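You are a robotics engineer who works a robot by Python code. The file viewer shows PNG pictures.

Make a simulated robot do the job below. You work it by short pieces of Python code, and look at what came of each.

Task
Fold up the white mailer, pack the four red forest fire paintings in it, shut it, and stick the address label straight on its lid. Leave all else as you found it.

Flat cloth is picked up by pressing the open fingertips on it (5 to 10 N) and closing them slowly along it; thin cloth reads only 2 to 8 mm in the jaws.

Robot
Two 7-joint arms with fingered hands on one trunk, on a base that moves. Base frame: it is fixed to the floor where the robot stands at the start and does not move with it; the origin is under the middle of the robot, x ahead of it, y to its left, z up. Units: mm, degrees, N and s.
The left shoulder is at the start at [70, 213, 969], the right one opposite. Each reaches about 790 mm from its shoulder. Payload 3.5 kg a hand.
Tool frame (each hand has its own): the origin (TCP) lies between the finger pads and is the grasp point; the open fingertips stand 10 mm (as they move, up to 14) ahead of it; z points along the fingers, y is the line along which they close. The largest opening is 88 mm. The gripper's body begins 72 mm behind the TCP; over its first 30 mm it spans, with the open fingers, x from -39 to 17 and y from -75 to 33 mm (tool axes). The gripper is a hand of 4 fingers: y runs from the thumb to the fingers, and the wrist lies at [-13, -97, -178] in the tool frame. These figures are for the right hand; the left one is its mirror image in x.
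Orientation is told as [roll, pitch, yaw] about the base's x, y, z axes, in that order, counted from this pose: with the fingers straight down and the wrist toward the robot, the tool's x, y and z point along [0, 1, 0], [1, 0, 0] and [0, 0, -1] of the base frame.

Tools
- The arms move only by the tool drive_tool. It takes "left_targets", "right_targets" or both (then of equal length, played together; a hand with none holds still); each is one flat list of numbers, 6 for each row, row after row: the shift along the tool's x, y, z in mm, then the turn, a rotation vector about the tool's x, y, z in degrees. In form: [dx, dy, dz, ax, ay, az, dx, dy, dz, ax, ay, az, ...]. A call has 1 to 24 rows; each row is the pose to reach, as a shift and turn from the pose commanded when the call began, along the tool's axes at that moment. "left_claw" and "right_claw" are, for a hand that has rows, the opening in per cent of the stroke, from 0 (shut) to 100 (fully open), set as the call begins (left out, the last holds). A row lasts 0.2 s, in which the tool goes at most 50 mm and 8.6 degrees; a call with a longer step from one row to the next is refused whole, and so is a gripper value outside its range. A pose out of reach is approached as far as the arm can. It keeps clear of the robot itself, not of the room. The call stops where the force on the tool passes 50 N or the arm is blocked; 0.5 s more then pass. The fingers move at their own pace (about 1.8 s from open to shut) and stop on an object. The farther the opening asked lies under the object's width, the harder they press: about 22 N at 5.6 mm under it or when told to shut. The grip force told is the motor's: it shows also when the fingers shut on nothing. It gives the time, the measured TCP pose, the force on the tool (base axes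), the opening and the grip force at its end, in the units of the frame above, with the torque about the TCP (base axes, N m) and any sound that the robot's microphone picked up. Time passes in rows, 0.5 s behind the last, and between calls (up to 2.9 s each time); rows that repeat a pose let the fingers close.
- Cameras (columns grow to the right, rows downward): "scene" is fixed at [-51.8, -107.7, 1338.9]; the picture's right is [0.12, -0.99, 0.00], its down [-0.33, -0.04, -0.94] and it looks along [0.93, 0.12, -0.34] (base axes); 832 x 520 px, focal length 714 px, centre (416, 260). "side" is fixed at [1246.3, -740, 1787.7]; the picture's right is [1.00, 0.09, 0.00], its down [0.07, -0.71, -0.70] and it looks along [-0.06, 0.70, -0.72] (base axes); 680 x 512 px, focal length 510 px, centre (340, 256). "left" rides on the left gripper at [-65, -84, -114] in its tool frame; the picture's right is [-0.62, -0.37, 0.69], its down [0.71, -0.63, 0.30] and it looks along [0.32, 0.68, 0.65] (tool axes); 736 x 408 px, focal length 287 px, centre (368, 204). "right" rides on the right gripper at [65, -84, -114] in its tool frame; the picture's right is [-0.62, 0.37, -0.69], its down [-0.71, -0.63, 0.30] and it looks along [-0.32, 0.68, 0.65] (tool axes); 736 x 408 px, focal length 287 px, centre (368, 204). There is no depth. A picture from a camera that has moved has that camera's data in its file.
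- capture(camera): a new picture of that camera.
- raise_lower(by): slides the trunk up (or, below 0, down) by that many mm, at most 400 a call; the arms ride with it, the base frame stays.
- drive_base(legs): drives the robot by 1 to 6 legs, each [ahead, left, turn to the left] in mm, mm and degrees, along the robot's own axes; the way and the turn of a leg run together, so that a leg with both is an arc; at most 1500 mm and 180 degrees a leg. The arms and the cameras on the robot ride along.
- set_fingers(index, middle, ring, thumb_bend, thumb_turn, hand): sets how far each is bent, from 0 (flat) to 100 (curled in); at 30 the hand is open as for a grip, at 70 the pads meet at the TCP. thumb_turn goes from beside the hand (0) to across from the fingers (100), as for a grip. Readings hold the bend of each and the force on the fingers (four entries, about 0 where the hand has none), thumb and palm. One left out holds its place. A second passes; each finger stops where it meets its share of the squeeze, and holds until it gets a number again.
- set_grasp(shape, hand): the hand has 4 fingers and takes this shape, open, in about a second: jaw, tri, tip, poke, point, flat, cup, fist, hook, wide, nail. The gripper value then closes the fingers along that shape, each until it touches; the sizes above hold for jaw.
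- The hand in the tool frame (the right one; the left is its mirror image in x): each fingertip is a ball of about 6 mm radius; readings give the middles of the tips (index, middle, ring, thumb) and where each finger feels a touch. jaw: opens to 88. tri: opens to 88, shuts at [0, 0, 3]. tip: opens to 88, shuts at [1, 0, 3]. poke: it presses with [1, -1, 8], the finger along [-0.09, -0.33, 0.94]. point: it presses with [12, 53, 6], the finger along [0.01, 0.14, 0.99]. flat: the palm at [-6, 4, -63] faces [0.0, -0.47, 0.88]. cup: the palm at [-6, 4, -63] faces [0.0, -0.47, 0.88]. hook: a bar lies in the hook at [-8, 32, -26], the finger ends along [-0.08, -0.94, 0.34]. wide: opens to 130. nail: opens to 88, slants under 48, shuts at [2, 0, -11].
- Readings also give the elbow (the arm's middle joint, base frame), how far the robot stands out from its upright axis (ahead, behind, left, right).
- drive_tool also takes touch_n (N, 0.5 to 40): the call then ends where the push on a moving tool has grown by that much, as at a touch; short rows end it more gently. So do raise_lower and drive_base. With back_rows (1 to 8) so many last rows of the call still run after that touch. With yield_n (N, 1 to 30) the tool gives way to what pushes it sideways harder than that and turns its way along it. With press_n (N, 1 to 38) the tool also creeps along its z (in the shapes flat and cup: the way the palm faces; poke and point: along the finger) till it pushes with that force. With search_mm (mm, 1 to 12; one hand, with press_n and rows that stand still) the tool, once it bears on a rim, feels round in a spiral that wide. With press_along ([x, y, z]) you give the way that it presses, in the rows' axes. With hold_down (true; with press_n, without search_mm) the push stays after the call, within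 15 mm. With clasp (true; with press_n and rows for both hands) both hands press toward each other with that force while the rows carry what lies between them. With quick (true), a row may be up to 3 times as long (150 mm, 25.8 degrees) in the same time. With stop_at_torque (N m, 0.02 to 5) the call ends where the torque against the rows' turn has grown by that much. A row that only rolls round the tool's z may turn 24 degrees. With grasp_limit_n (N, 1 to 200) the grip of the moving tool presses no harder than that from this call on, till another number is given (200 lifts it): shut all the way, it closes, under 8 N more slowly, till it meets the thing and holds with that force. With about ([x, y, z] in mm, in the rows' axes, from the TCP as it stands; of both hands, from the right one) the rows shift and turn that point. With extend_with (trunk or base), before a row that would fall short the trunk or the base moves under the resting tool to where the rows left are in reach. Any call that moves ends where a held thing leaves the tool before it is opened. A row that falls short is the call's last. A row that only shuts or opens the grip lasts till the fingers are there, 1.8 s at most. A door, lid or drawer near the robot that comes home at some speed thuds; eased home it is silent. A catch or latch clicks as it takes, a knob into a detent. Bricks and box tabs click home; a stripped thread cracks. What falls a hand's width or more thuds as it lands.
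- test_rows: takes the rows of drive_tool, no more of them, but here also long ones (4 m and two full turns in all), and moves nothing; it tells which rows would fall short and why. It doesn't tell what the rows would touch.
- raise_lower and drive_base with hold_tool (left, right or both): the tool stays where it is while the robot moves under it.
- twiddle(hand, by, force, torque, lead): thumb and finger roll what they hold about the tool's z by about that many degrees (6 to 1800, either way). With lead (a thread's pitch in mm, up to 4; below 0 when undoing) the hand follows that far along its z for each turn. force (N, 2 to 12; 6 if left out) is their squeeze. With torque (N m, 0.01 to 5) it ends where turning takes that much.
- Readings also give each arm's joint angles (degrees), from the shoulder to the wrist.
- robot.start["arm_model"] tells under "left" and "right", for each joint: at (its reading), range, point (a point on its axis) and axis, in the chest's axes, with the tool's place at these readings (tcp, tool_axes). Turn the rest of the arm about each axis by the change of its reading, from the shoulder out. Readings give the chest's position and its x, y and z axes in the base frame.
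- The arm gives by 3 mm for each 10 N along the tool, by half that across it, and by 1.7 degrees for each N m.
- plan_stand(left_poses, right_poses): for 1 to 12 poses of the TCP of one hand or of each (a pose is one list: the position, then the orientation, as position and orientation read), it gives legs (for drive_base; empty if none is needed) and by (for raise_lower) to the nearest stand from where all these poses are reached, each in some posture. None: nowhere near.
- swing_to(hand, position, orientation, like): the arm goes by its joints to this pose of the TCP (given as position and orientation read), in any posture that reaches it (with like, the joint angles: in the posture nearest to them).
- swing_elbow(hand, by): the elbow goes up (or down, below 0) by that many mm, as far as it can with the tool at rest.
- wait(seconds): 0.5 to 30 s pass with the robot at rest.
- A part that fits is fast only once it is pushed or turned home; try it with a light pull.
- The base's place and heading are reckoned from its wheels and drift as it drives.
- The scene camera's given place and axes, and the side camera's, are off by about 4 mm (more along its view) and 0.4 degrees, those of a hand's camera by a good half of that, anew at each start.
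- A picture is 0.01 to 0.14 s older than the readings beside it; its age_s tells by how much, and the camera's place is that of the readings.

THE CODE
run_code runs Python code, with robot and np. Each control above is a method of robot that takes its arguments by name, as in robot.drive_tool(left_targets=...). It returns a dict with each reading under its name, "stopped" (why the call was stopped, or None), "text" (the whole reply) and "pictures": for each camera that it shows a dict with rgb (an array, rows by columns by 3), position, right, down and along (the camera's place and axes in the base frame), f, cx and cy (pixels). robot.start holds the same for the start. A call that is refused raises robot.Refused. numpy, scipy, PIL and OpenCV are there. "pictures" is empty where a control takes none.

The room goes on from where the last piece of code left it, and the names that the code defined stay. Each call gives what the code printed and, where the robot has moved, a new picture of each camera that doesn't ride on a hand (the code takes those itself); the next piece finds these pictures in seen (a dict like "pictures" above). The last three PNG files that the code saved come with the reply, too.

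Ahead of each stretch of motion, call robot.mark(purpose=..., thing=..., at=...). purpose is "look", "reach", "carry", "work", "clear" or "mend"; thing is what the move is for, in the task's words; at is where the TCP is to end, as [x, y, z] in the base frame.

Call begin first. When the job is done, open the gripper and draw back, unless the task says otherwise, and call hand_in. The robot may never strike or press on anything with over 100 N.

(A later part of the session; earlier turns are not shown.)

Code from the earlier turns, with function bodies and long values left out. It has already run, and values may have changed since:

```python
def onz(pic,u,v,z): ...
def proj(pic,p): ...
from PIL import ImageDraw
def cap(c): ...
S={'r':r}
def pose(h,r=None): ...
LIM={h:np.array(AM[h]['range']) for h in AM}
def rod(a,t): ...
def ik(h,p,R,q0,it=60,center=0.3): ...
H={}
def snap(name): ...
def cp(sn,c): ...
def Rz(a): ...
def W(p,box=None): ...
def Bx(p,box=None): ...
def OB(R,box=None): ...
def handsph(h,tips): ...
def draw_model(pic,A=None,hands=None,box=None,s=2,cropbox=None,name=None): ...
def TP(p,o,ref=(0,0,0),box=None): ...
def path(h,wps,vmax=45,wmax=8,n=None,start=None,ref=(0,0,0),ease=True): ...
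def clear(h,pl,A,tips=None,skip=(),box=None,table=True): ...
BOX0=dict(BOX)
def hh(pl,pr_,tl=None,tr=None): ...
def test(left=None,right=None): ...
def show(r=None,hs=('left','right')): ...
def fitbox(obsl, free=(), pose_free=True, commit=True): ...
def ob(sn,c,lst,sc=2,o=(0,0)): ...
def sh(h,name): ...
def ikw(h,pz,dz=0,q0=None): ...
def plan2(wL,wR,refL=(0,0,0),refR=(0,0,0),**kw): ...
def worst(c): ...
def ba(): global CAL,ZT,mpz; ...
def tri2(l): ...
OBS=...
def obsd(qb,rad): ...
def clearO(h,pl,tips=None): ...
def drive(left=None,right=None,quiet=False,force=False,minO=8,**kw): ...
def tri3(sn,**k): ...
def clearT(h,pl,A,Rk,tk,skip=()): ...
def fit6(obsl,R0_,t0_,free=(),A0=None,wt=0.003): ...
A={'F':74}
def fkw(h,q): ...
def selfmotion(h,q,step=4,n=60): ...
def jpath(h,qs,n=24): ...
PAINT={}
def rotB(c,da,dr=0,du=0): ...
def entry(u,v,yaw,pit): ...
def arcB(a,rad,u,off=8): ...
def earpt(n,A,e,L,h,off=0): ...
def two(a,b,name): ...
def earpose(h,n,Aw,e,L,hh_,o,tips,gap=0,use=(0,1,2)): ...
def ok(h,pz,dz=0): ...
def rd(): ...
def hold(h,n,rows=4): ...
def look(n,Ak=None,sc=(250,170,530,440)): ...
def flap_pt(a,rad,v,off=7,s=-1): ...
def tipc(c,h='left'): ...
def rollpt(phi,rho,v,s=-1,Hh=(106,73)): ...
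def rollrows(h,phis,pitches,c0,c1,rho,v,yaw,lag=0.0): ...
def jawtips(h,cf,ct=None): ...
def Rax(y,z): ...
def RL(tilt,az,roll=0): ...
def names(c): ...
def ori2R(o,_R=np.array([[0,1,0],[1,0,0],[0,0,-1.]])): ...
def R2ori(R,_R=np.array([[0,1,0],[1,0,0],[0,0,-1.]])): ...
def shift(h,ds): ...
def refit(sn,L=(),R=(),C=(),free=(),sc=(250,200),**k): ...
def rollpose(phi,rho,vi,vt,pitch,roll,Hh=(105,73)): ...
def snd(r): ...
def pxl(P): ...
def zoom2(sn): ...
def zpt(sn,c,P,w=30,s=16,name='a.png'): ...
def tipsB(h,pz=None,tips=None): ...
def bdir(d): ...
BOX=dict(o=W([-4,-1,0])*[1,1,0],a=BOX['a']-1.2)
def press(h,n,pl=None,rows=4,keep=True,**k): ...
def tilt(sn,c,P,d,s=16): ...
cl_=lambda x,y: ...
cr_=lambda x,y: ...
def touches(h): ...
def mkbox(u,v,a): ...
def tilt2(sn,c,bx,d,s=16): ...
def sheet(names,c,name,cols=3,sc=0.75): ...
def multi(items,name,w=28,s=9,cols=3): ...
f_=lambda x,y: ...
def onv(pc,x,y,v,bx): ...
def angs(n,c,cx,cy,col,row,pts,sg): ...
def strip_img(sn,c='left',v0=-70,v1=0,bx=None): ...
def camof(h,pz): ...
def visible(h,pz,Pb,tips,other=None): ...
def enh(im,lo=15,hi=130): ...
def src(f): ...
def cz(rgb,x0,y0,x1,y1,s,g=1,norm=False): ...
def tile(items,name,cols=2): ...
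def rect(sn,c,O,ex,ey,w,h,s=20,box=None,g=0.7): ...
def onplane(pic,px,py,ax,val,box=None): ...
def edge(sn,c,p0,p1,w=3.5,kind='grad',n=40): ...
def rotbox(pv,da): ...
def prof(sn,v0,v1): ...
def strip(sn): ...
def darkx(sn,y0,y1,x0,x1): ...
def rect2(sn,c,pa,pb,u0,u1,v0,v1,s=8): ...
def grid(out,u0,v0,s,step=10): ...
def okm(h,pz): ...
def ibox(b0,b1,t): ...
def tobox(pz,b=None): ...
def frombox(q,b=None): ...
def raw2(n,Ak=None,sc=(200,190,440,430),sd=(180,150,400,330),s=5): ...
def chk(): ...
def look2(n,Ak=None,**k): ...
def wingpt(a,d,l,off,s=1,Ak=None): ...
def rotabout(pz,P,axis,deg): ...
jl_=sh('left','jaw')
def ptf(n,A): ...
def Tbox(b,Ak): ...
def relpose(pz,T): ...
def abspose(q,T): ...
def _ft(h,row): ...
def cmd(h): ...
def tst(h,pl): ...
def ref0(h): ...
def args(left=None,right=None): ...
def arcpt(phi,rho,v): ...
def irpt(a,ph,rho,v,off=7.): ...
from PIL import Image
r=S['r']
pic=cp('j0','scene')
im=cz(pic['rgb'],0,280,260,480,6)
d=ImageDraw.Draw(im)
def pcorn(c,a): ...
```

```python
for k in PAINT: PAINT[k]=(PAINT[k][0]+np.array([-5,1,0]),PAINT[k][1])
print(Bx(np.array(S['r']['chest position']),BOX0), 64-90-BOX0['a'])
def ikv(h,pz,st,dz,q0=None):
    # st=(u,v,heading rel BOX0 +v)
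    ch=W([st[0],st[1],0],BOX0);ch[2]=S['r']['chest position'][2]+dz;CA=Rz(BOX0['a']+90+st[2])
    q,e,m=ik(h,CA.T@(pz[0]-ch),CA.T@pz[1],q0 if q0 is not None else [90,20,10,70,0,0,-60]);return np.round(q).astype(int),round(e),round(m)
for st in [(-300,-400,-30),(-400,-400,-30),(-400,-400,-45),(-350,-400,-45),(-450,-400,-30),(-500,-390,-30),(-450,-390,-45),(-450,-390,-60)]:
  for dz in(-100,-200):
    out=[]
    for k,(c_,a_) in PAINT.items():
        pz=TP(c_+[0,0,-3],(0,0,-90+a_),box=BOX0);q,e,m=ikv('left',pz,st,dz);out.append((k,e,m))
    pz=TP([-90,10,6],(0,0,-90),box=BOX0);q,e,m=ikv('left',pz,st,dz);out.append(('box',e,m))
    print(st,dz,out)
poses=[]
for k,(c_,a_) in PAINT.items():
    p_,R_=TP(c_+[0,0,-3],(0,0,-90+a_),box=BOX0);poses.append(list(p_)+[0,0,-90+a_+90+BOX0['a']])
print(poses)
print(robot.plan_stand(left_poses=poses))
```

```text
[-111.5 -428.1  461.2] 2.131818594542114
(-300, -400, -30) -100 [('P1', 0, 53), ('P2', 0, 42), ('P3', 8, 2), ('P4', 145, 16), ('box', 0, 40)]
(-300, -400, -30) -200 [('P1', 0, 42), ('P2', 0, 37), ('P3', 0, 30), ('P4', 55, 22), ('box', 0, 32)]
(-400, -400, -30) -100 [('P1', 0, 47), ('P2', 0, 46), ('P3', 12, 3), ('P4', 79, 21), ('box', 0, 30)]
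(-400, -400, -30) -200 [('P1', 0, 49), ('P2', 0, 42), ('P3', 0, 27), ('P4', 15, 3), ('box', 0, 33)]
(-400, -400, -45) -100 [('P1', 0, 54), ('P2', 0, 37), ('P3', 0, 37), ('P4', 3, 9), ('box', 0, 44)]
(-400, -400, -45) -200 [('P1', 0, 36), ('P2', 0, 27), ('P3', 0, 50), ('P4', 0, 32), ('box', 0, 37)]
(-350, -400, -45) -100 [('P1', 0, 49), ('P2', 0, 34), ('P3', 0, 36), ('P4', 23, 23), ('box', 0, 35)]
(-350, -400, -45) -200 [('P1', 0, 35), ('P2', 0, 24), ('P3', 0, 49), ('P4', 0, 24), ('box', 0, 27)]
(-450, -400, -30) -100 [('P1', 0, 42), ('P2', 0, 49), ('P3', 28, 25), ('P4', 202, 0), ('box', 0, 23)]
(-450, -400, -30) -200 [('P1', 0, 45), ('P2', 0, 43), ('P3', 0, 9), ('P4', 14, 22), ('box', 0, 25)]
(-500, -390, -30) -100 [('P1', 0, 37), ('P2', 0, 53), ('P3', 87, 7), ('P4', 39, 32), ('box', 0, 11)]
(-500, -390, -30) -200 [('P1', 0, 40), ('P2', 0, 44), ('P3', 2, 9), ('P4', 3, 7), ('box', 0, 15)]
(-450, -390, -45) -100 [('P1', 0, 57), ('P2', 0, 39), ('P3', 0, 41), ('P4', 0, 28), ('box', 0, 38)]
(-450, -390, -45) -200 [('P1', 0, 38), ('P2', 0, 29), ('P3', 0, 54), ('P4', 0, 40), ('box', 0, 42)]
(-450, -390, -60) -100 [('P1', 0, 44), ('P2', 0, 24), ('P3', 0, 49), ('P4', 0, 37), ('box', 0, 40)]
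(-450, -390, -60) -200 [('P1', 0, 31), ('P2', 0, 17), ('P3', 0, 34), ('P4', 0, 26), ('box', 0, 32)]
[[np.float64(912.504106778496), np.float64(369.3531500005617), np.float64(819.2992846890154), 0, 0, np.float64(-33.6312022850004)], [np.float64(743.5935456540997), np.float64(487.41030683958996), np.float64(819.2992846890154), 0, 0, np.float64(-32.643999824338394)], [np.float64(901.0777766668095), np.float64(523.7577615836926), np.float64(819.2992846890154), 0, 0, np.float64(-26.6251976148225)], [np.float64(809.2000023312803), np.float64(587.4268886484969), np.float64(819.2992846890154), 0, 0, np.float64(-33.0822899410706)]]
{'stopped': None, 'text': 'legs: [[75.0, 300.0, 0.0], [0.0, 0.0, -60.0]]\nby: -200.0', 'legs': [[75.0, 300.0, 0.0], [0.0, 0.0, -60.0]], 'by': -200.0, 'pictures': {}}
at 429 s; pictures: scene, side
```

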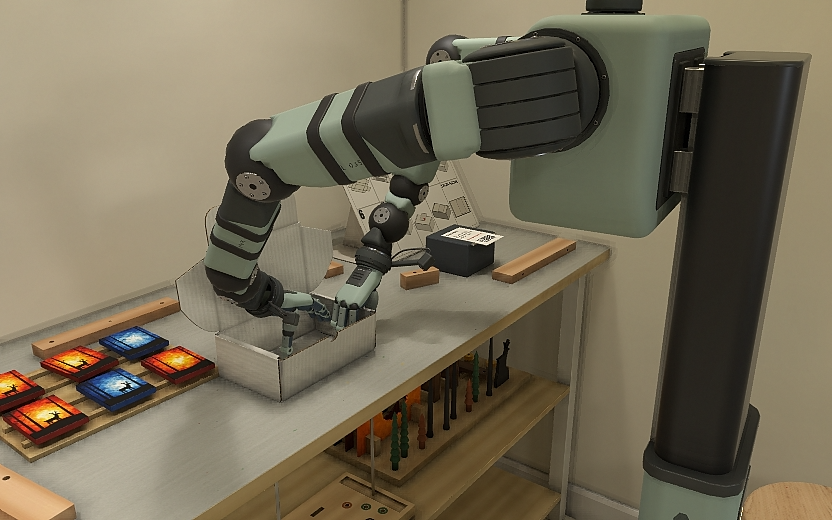

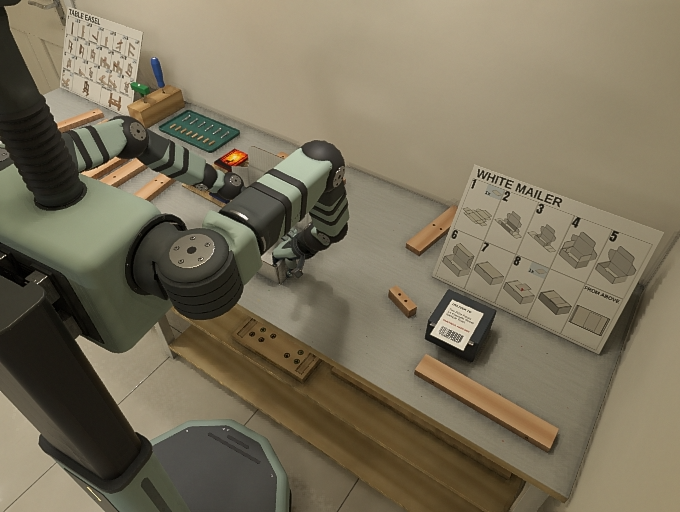

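```python
ST=(-410,-398,-46);DZ=-170
def before(pz,st,dz):
    # world pose now that becomes pz after the base went to st and the trunk by dz
    ch0=np.array(S['r']['chest position']);a0=np.degrees(np.arctan2(S['r']['chest axes'][0][1],S['r']['chest axes'][0][0]))
    ch=W([st[0],st[1],0],BOX0);ch[2]=ch0[2]+dz;Q=Rz(a0-(BOX0['a']+90+st[2]))
    return ch0+Q@(pz[0]-ch),Q@pz[1]
pre=TP([-310,175,125],(0,0,-95.5),box=BOX0)
pb=before(pre,ST,DZ);print(Bx(pb[0],BOX0),OB(pb[1],BOX0),ok('left',pb))
pl=path('left',[TP([22,14,105],(0,-10,-81)),TP([-50,-45,185],(0,-6,-72)),pb])
print(len(pl),[Bx(p).round().tolist() for p,R in pl])
print(clear('left',pl,A,tips=jl_));print(hh(pl,[pose('right')],tl=np.array(jl_).tolist()))
d=W([-90,10,0],BOX0)-W([0,0,0]);pR,RR_=pose('right')
c0=cmd('right');print(Bx(c0[0]),OB(c0[1]))
pr=[c0]*3+[((c0[0]+pR)/2,RR_),(pR+[0,0,.3],RR_),(pR+[0,0,.3],RR_)]+path('right',[(pR+d+[0,0,.3],RR_)],vmax=18,start=(pR+[0,0,.3],RR_))
print(len(pr))
for k,(a_,b_) in enumerate(zip(pl,pr+[pr[-1]]*10)):
    bx=dict(o=BOX['o']+np.r_[(b_[0]-pR)[:2]*(k>4),0],a=BOX['a']);print(k,clear('left',[a_],A,tips=jl_,box=bx),hh([a_],[b_],tl=np.array(jl_).tolist()))
print(robot.test_rows(**args(pl,pr+[pr[-1]]*(len(pl)-len(pr))))['text'][:400])
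```

```text
[-470.7   29.4  295. ] [  0.    0.  -47.5] ([146, 23, -32, 101, -44, -28, -63], 0, 24)
13 [[29.0, 21.0, 44.0], [25.0, 17.0, 85.0], [18.0, 10.0, 118.0], [-4.0, -9.0, 147.0], [-33.0, -33.0, 172.0], [-61.0, -51.0, 193.0], [-90.0, -63.0, 213.0], [-123.0, -71.0, 232.0], [-159.0, -75.0, 249.0], [-197.0, -75.0, 265.0], [-239.0, -72.0, 279.0], [-283.0, -65.0, 290.0], [-308.0, -60.0, 295.0]]
[(12, 'ring', 'B'), (19, 'ringT', 'lid'), (29, 'ringT', 'lid'), (48, 'ringT', 'lid'), (72, 'ringT', 'lid'), (90, 'ringT', 'lid'), (101, 'ringT', 'tuck'), (109, 'ringT', 'tuck'), (117, 'ringT', 'tuck'), (135, 'ringT', 'tuck'), (154, 'ringT', 'wl'), (177, 'midT', 'wl'), (192, 'midT', 'wl')]
[(20, 'idx', 'ring'), (17, 'idxT', 'palm'), (32, 'idxT', 'palm'), (60, 'idxT', 'palm'), (97, 'midT', 'palm'), (130, 'idxT', 'palm'), (165, 'idxT', 'palm'), (202, 'idxT', 'palm'), (241, 'idxT', 'palm'), (282, 'idxT', 'palm'), (324, 'idxT', 'palm'), (368, 'idxT', 'palm'), (394, 'idxT', 'palm')]
[102.8 -38.8   3.1] [ 0.2 -0.  90.1]
13
0 [(12, 'ring', 'B')] [(20, 'idx', 'palm')]
1 [(19, 'ringT', 'lid')] [(23, 'idxT', 'palm')]
2 [(29, 'ringT', 'lid')] [(40, 'idxT', 'palm')]
3 [(48, 'ringT', 'lid')] [(65, 'idxT', 'palm')]
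4 [(72, 'ringT', 'lid')] [(97, 'midT', 'palm')]
5 [(90, 'ringT', 'lid')] [(130, 'idxT', 'palm')]
6 [(96, 'ringT', 'tuck')] [(169, 'idxT', 'palm')]
7 [(96, 'ringT', 'tuck')] [(215, 'idxT', 'palm')]
8 [(110, 'ringT', 'tuck')] [(265, 'idxT', 'palm')]
9 [(128, 'ringT', 'wl')] [(316, 'idxT', 'palm')]
10 [(158, 'midT', 'wl')] [(370, 'idxT', 'palm')]
11 [(197, 'idxT', 'wl')] [(427, 'idxT', 'palm')]
12 [(222, 'idxT', 'wl')] [(459, 'idxT', 'palm')]
every row is in reach
left fingertips at the last pose, as now bent (base frame): [[742.0, 310.0, 1100.0], [739.0, 324.0, 1095.0], [734.0, 340.0, 1100.0], [629.0, 287.0, 1094.0]]
right fingertips at the last pose, as now bent (base frame): [[1064.0, 18.0, 813.0], [1071.0, 31.0, 814.0], [1078.0, 44.0, 816.0], [1079.0, 13.0, 814.0]]
at 429 s; pictures: scene, side
```

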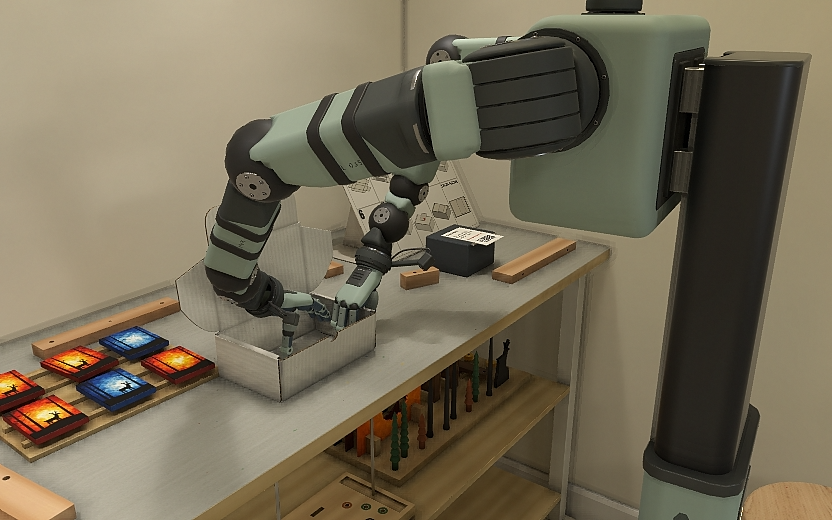

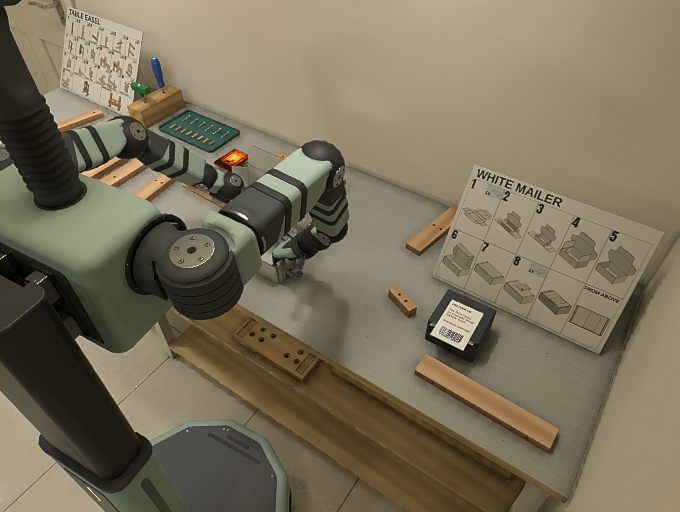

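```python
robot.mark(purpose='carry',thing='white mailer',at=list(map(float,pr[-1][0])))
r=drive(left=pl,right=pr,left_claw=96)
Image.fromarray(cap('right')['rgb']).resize((1472,816)).save('b.png')
```

```text
t 433.0 stopped None {}
left tcp [-306.1  -58.6  294.7] ori [ -0.3  -0.1 -43.9] F [0.4 0.  0.6] w 82.8 ff [0.0, 0.0, 0.0, 0.1, 0.0, 0.1] 
   idx [-269.9  -27.5  291.3] th [-340.3  -94.5  292.1] q [159  47  -8 106   2 -33 -83]
right tcp [176.1 -91.8  14.4] ori [ 0.2 -0.4 90.2] F [-0.3  0.4  0.5] w 11.1 ff [12.6, 4.2, 1.0, 0.0, 17.1, 0.1] 
   idx [164.8 -96.3  11.3] th [181.3 -92.9  13.4] q [ 98  11  -3  99 -39  -3 -96]
{'right_touch': [[4.9, 7.0, 2.9], [-8.4, 7.5, 2.6], [-22.3, 6.4, -1.3], [0.8, -1.0, 1.1]], "left joints allow a turn about the tool's z of": [160.0, -280.0], "right joints allow a turn about the tool's z of": [80.0, -110.0], 'stops so far': 1}
at 433 s; pictures: scene, side, b.png
```

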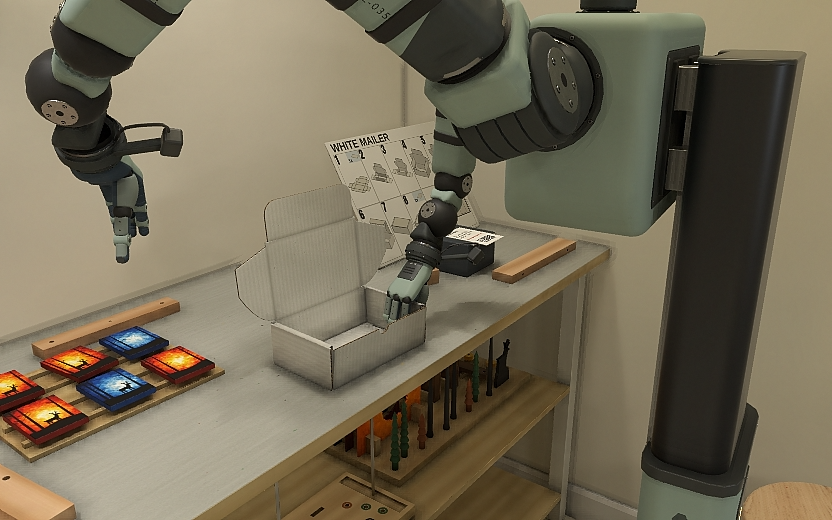

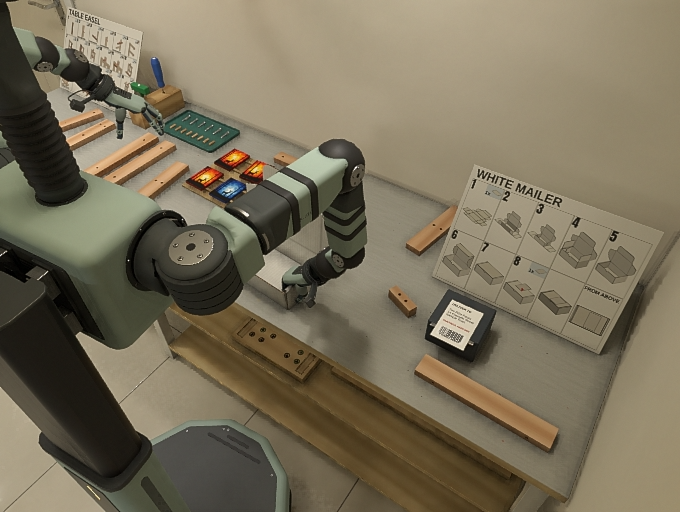

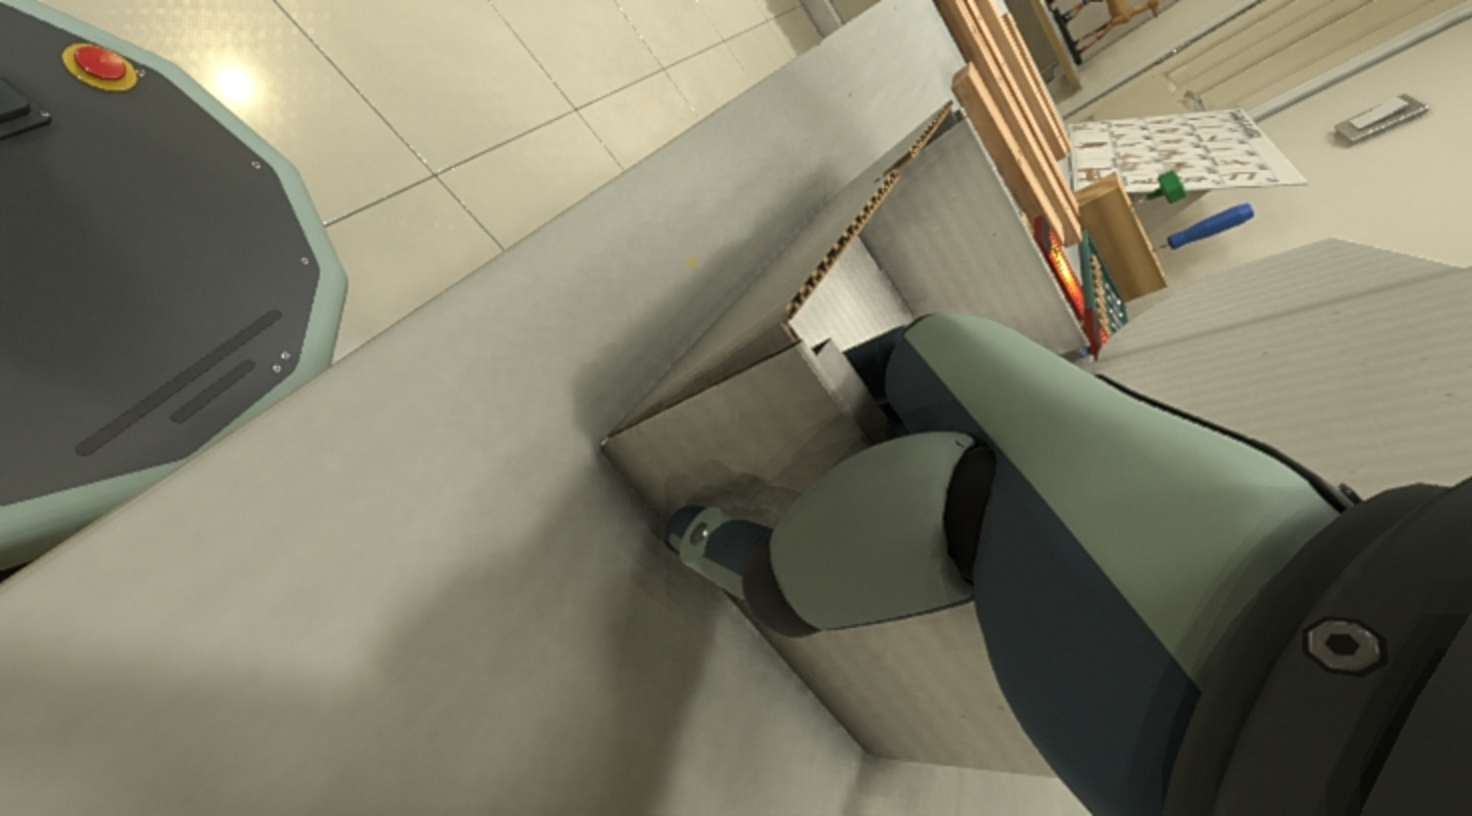

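```python
BOX['o']=BOX['o']+np.r_[d[:2],0]
robot.mark(purpose='clear',thing='white mailer',at=list(map(float,pose('right')[0]+[0,0,190])))
S['r']=robot.drive_tool(right_targets=[0.]*6,right_claw=50);show(hs=('right',))
look2('j1',sc=(220,170,460,410))
```

```text
t 434.7 stopped None {}
right tcp [102.9 -35.5  14.6] ori [ 0.1 -0.4 90.2] F [ 0.4 -1.   0.6] w 43.9 ff [0.0, 0.1, 0.0, 0.1, 0.0, 0.1] 
   idx [ 74.2 -40.7  11.7] th [131.7 -35.5  12.5] q [ 98  11  -3  98 -38  -3 -96]
{'left_mean force': [0.06, 0.01, -0.15], 'right_mean force': [-0.11, 0.26, 0.47], "right joints allow a turn about the tool's z of": [80.0, -110.0], 'stops so far': 1}
at 435 s; pictures: scene, side, a.png, c.png, b.png
```

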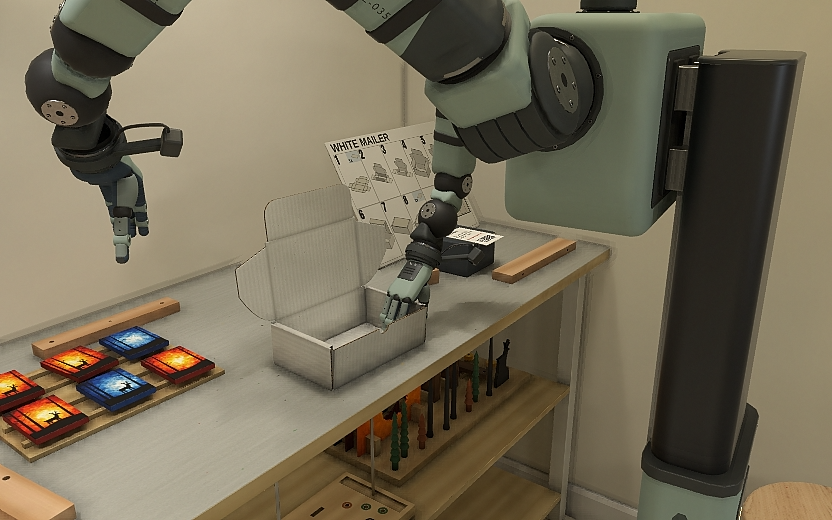

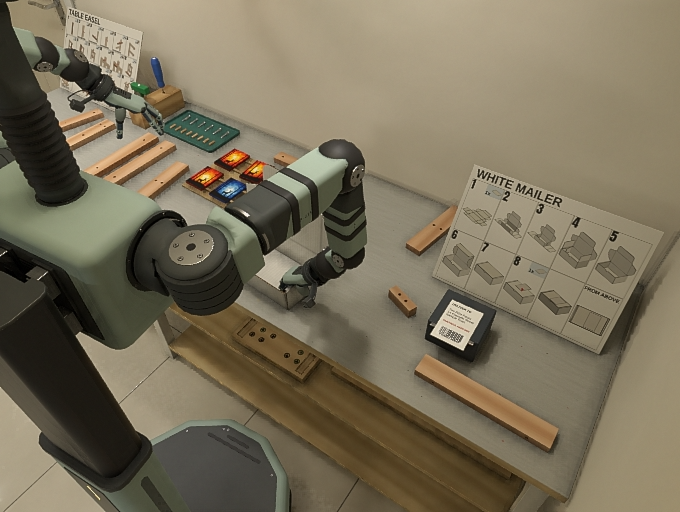

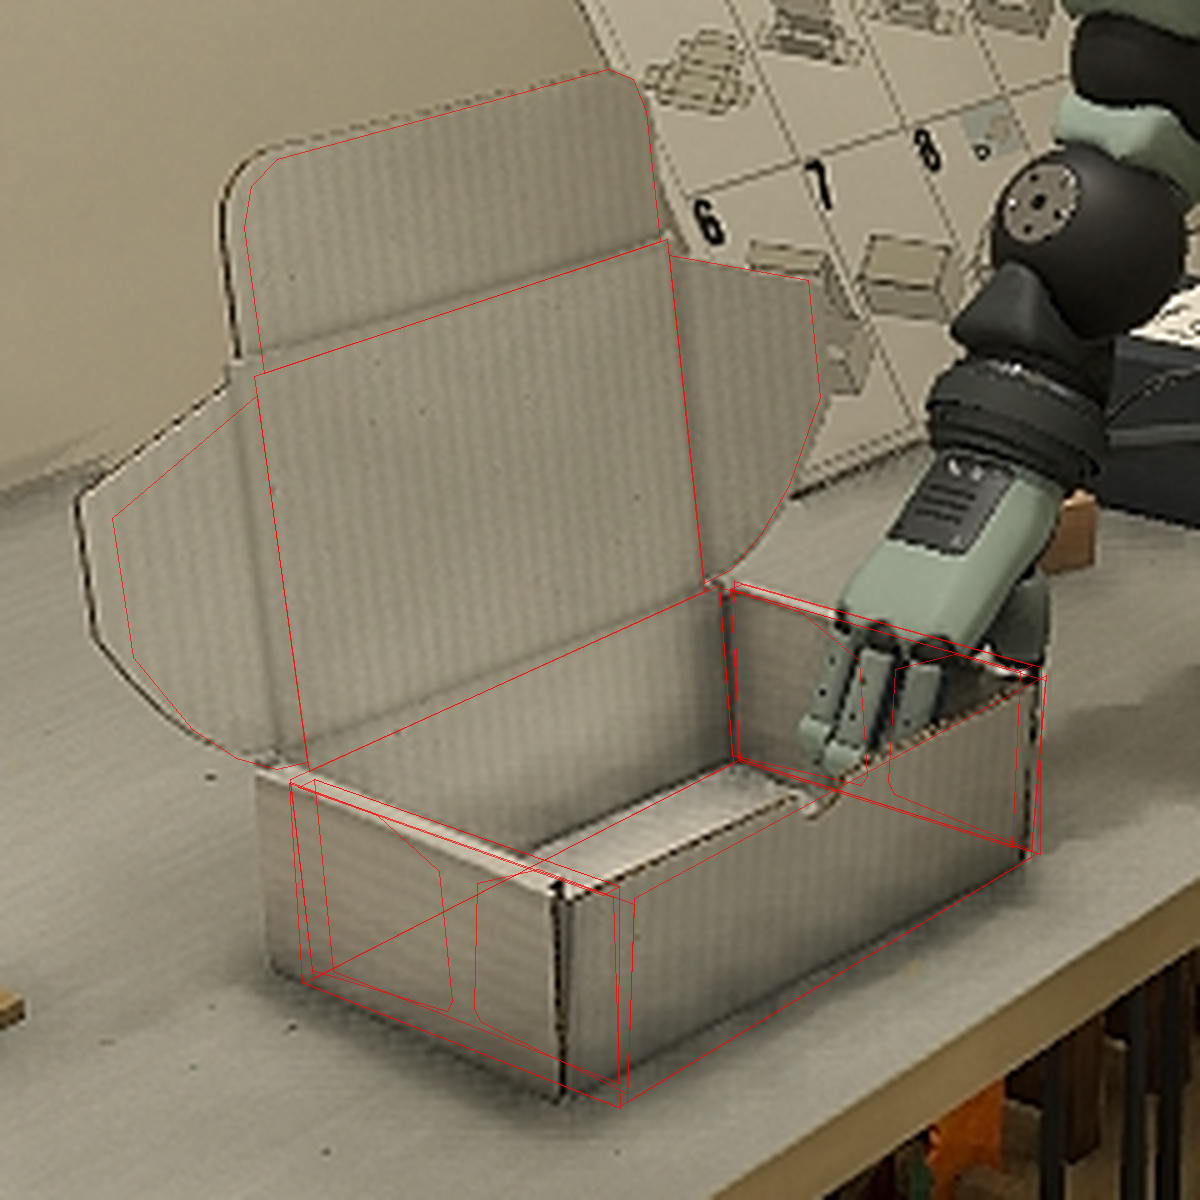

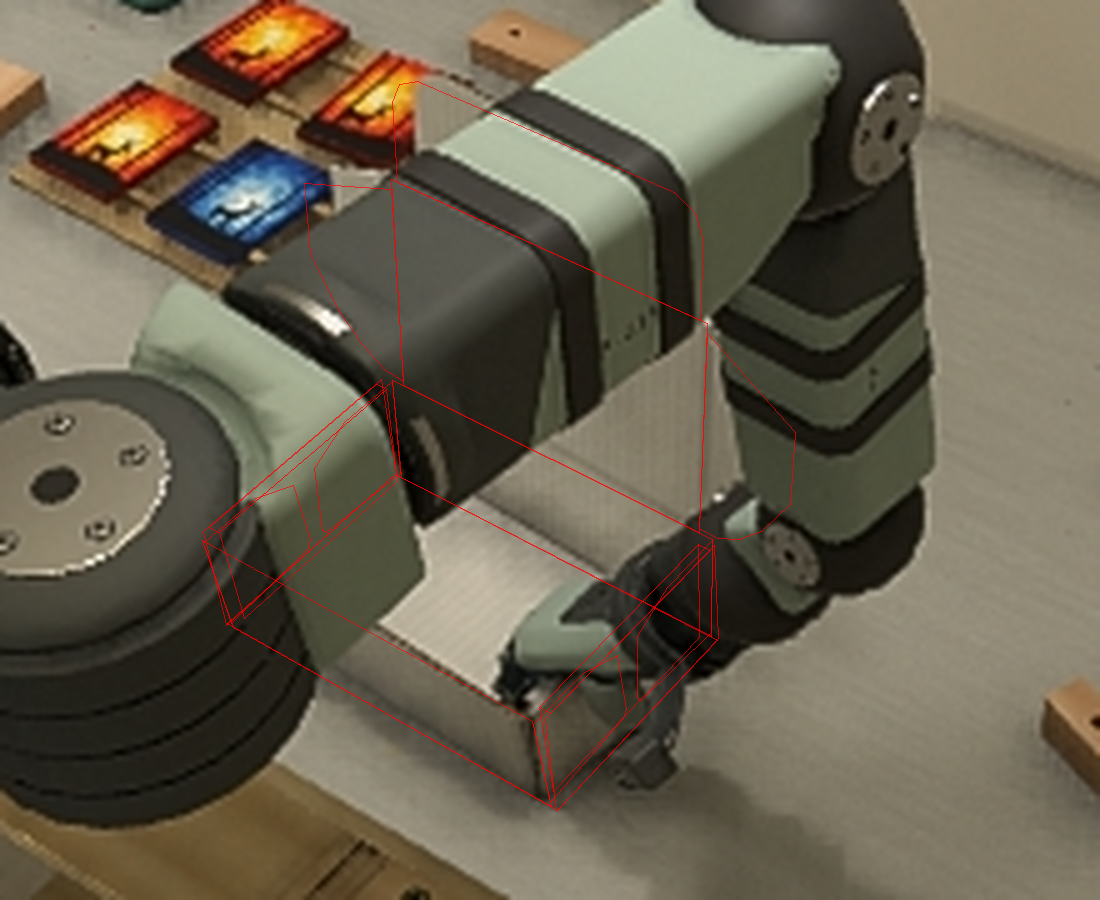

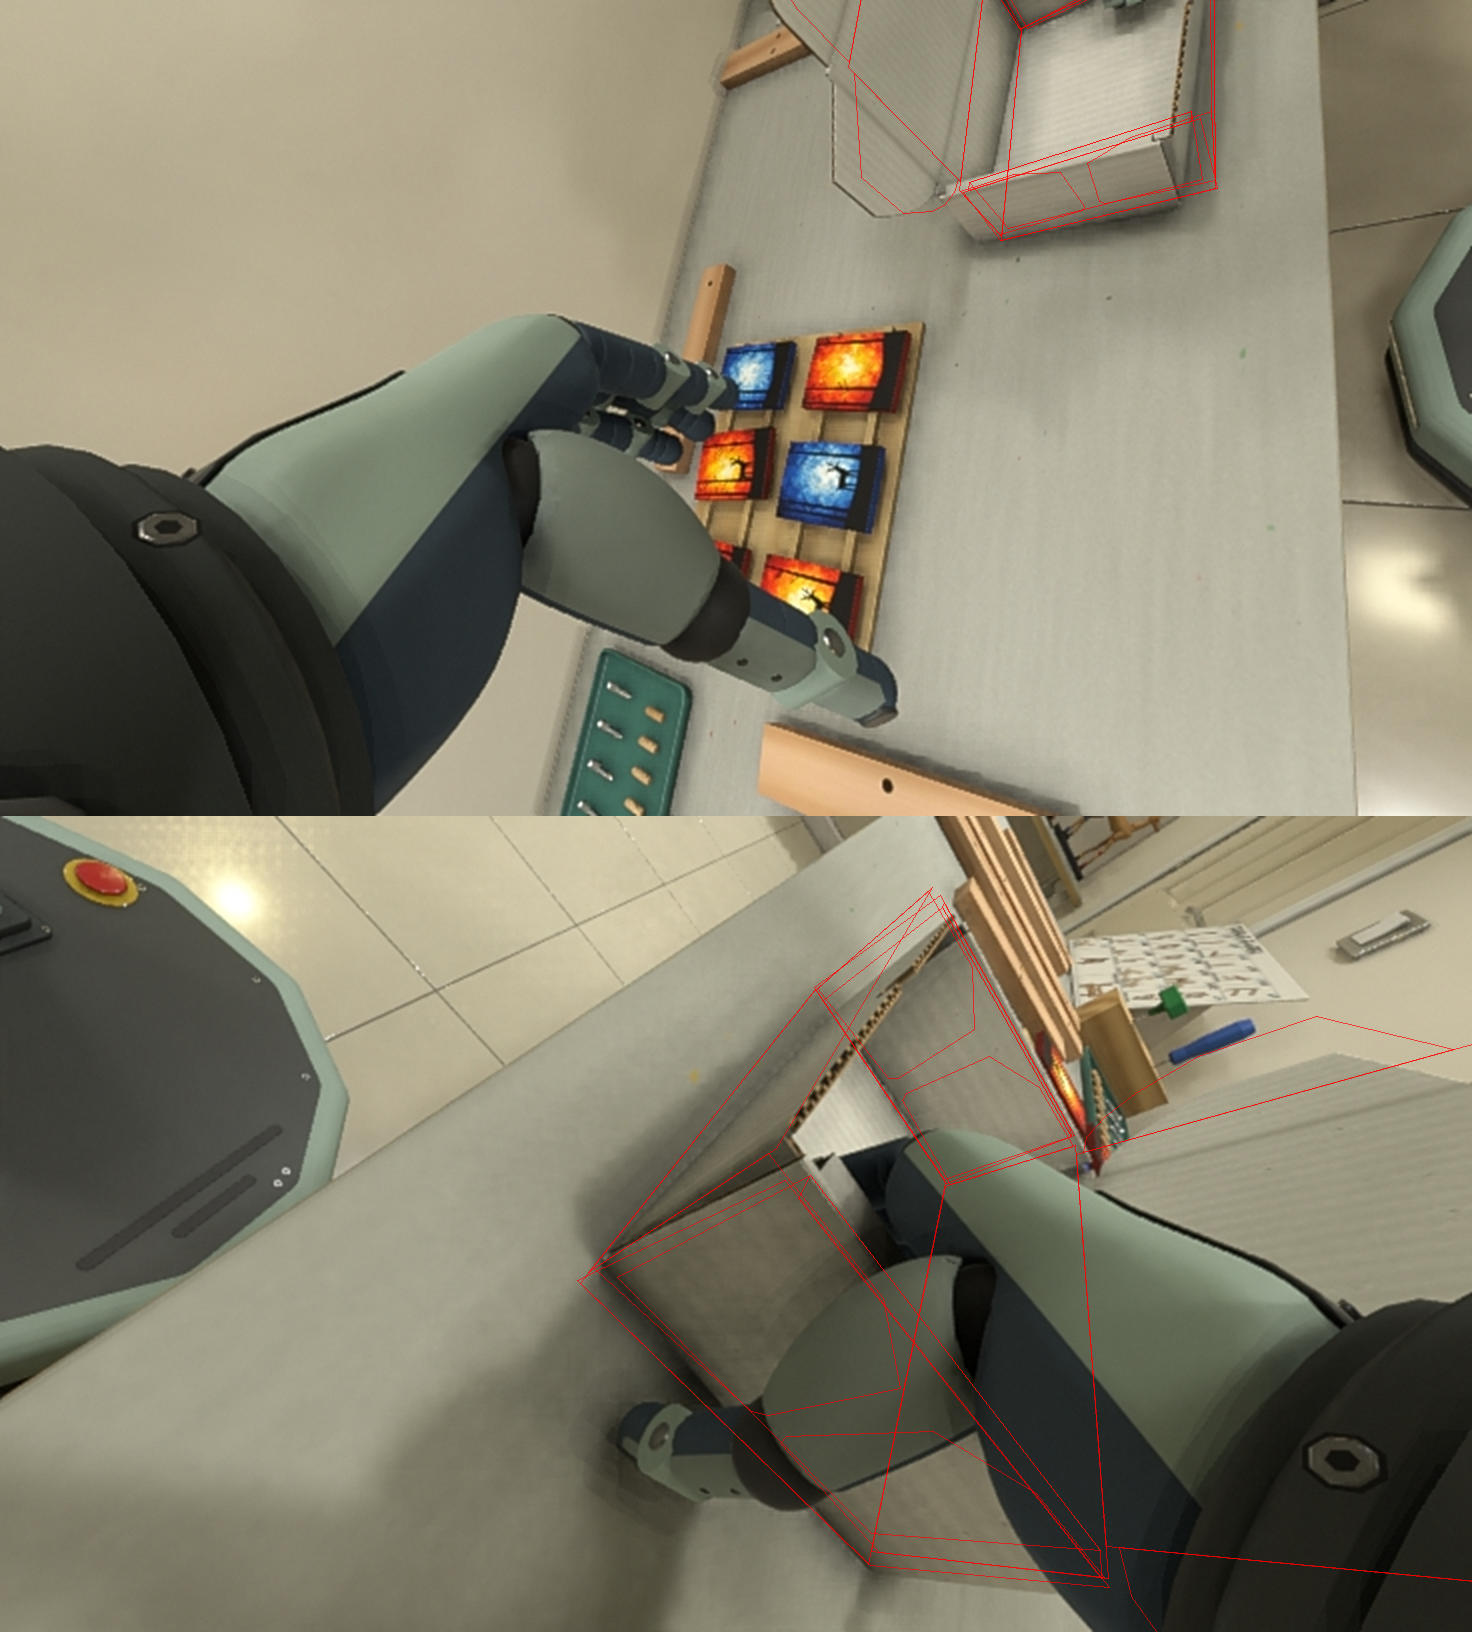

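```python
p0,R0=pose('right');pb_=Bx(p0)
pr=path('right',[(W(pb_+[0,0,85]),R0),(W(pb_+[25,-45,190]),R0)])
print(clear('right',pr,A));print(tst('right',pr))
r=drive(right=pr)
look2('j2',sc=(220,170,460,410),sd=(170,130,390,330))
```

```text
[(16, 'thT', 'or'), (16, 'thT', 'or'), (41, 'thT', 'tr'), (73, 'midT', 'ir'), (105, 'idxT', 'F'), (124, 'midT', 'ir')]
every row is in reach
t 436.3 stopped None {}
right tcp [128.  -81.2 203.9] ori [ 0.1 -0.4 90.2] F [-0.6 -0.4  1.3] w 44.2 ff [0.0, 0.0, 0.0, 0.1, 0.0, 0.0] 
   idx [ 99.3 -86.4 201. ] th [156.8 -81.2 201.8] q [138  11 -15 132 -39 -11 -98]
{"right joints allow a turn about the tool's z of": [30.0, -90.0], 'stops so far': 1}
at 436 s; pictures: scene, side, a.png, c.png, b.png
```

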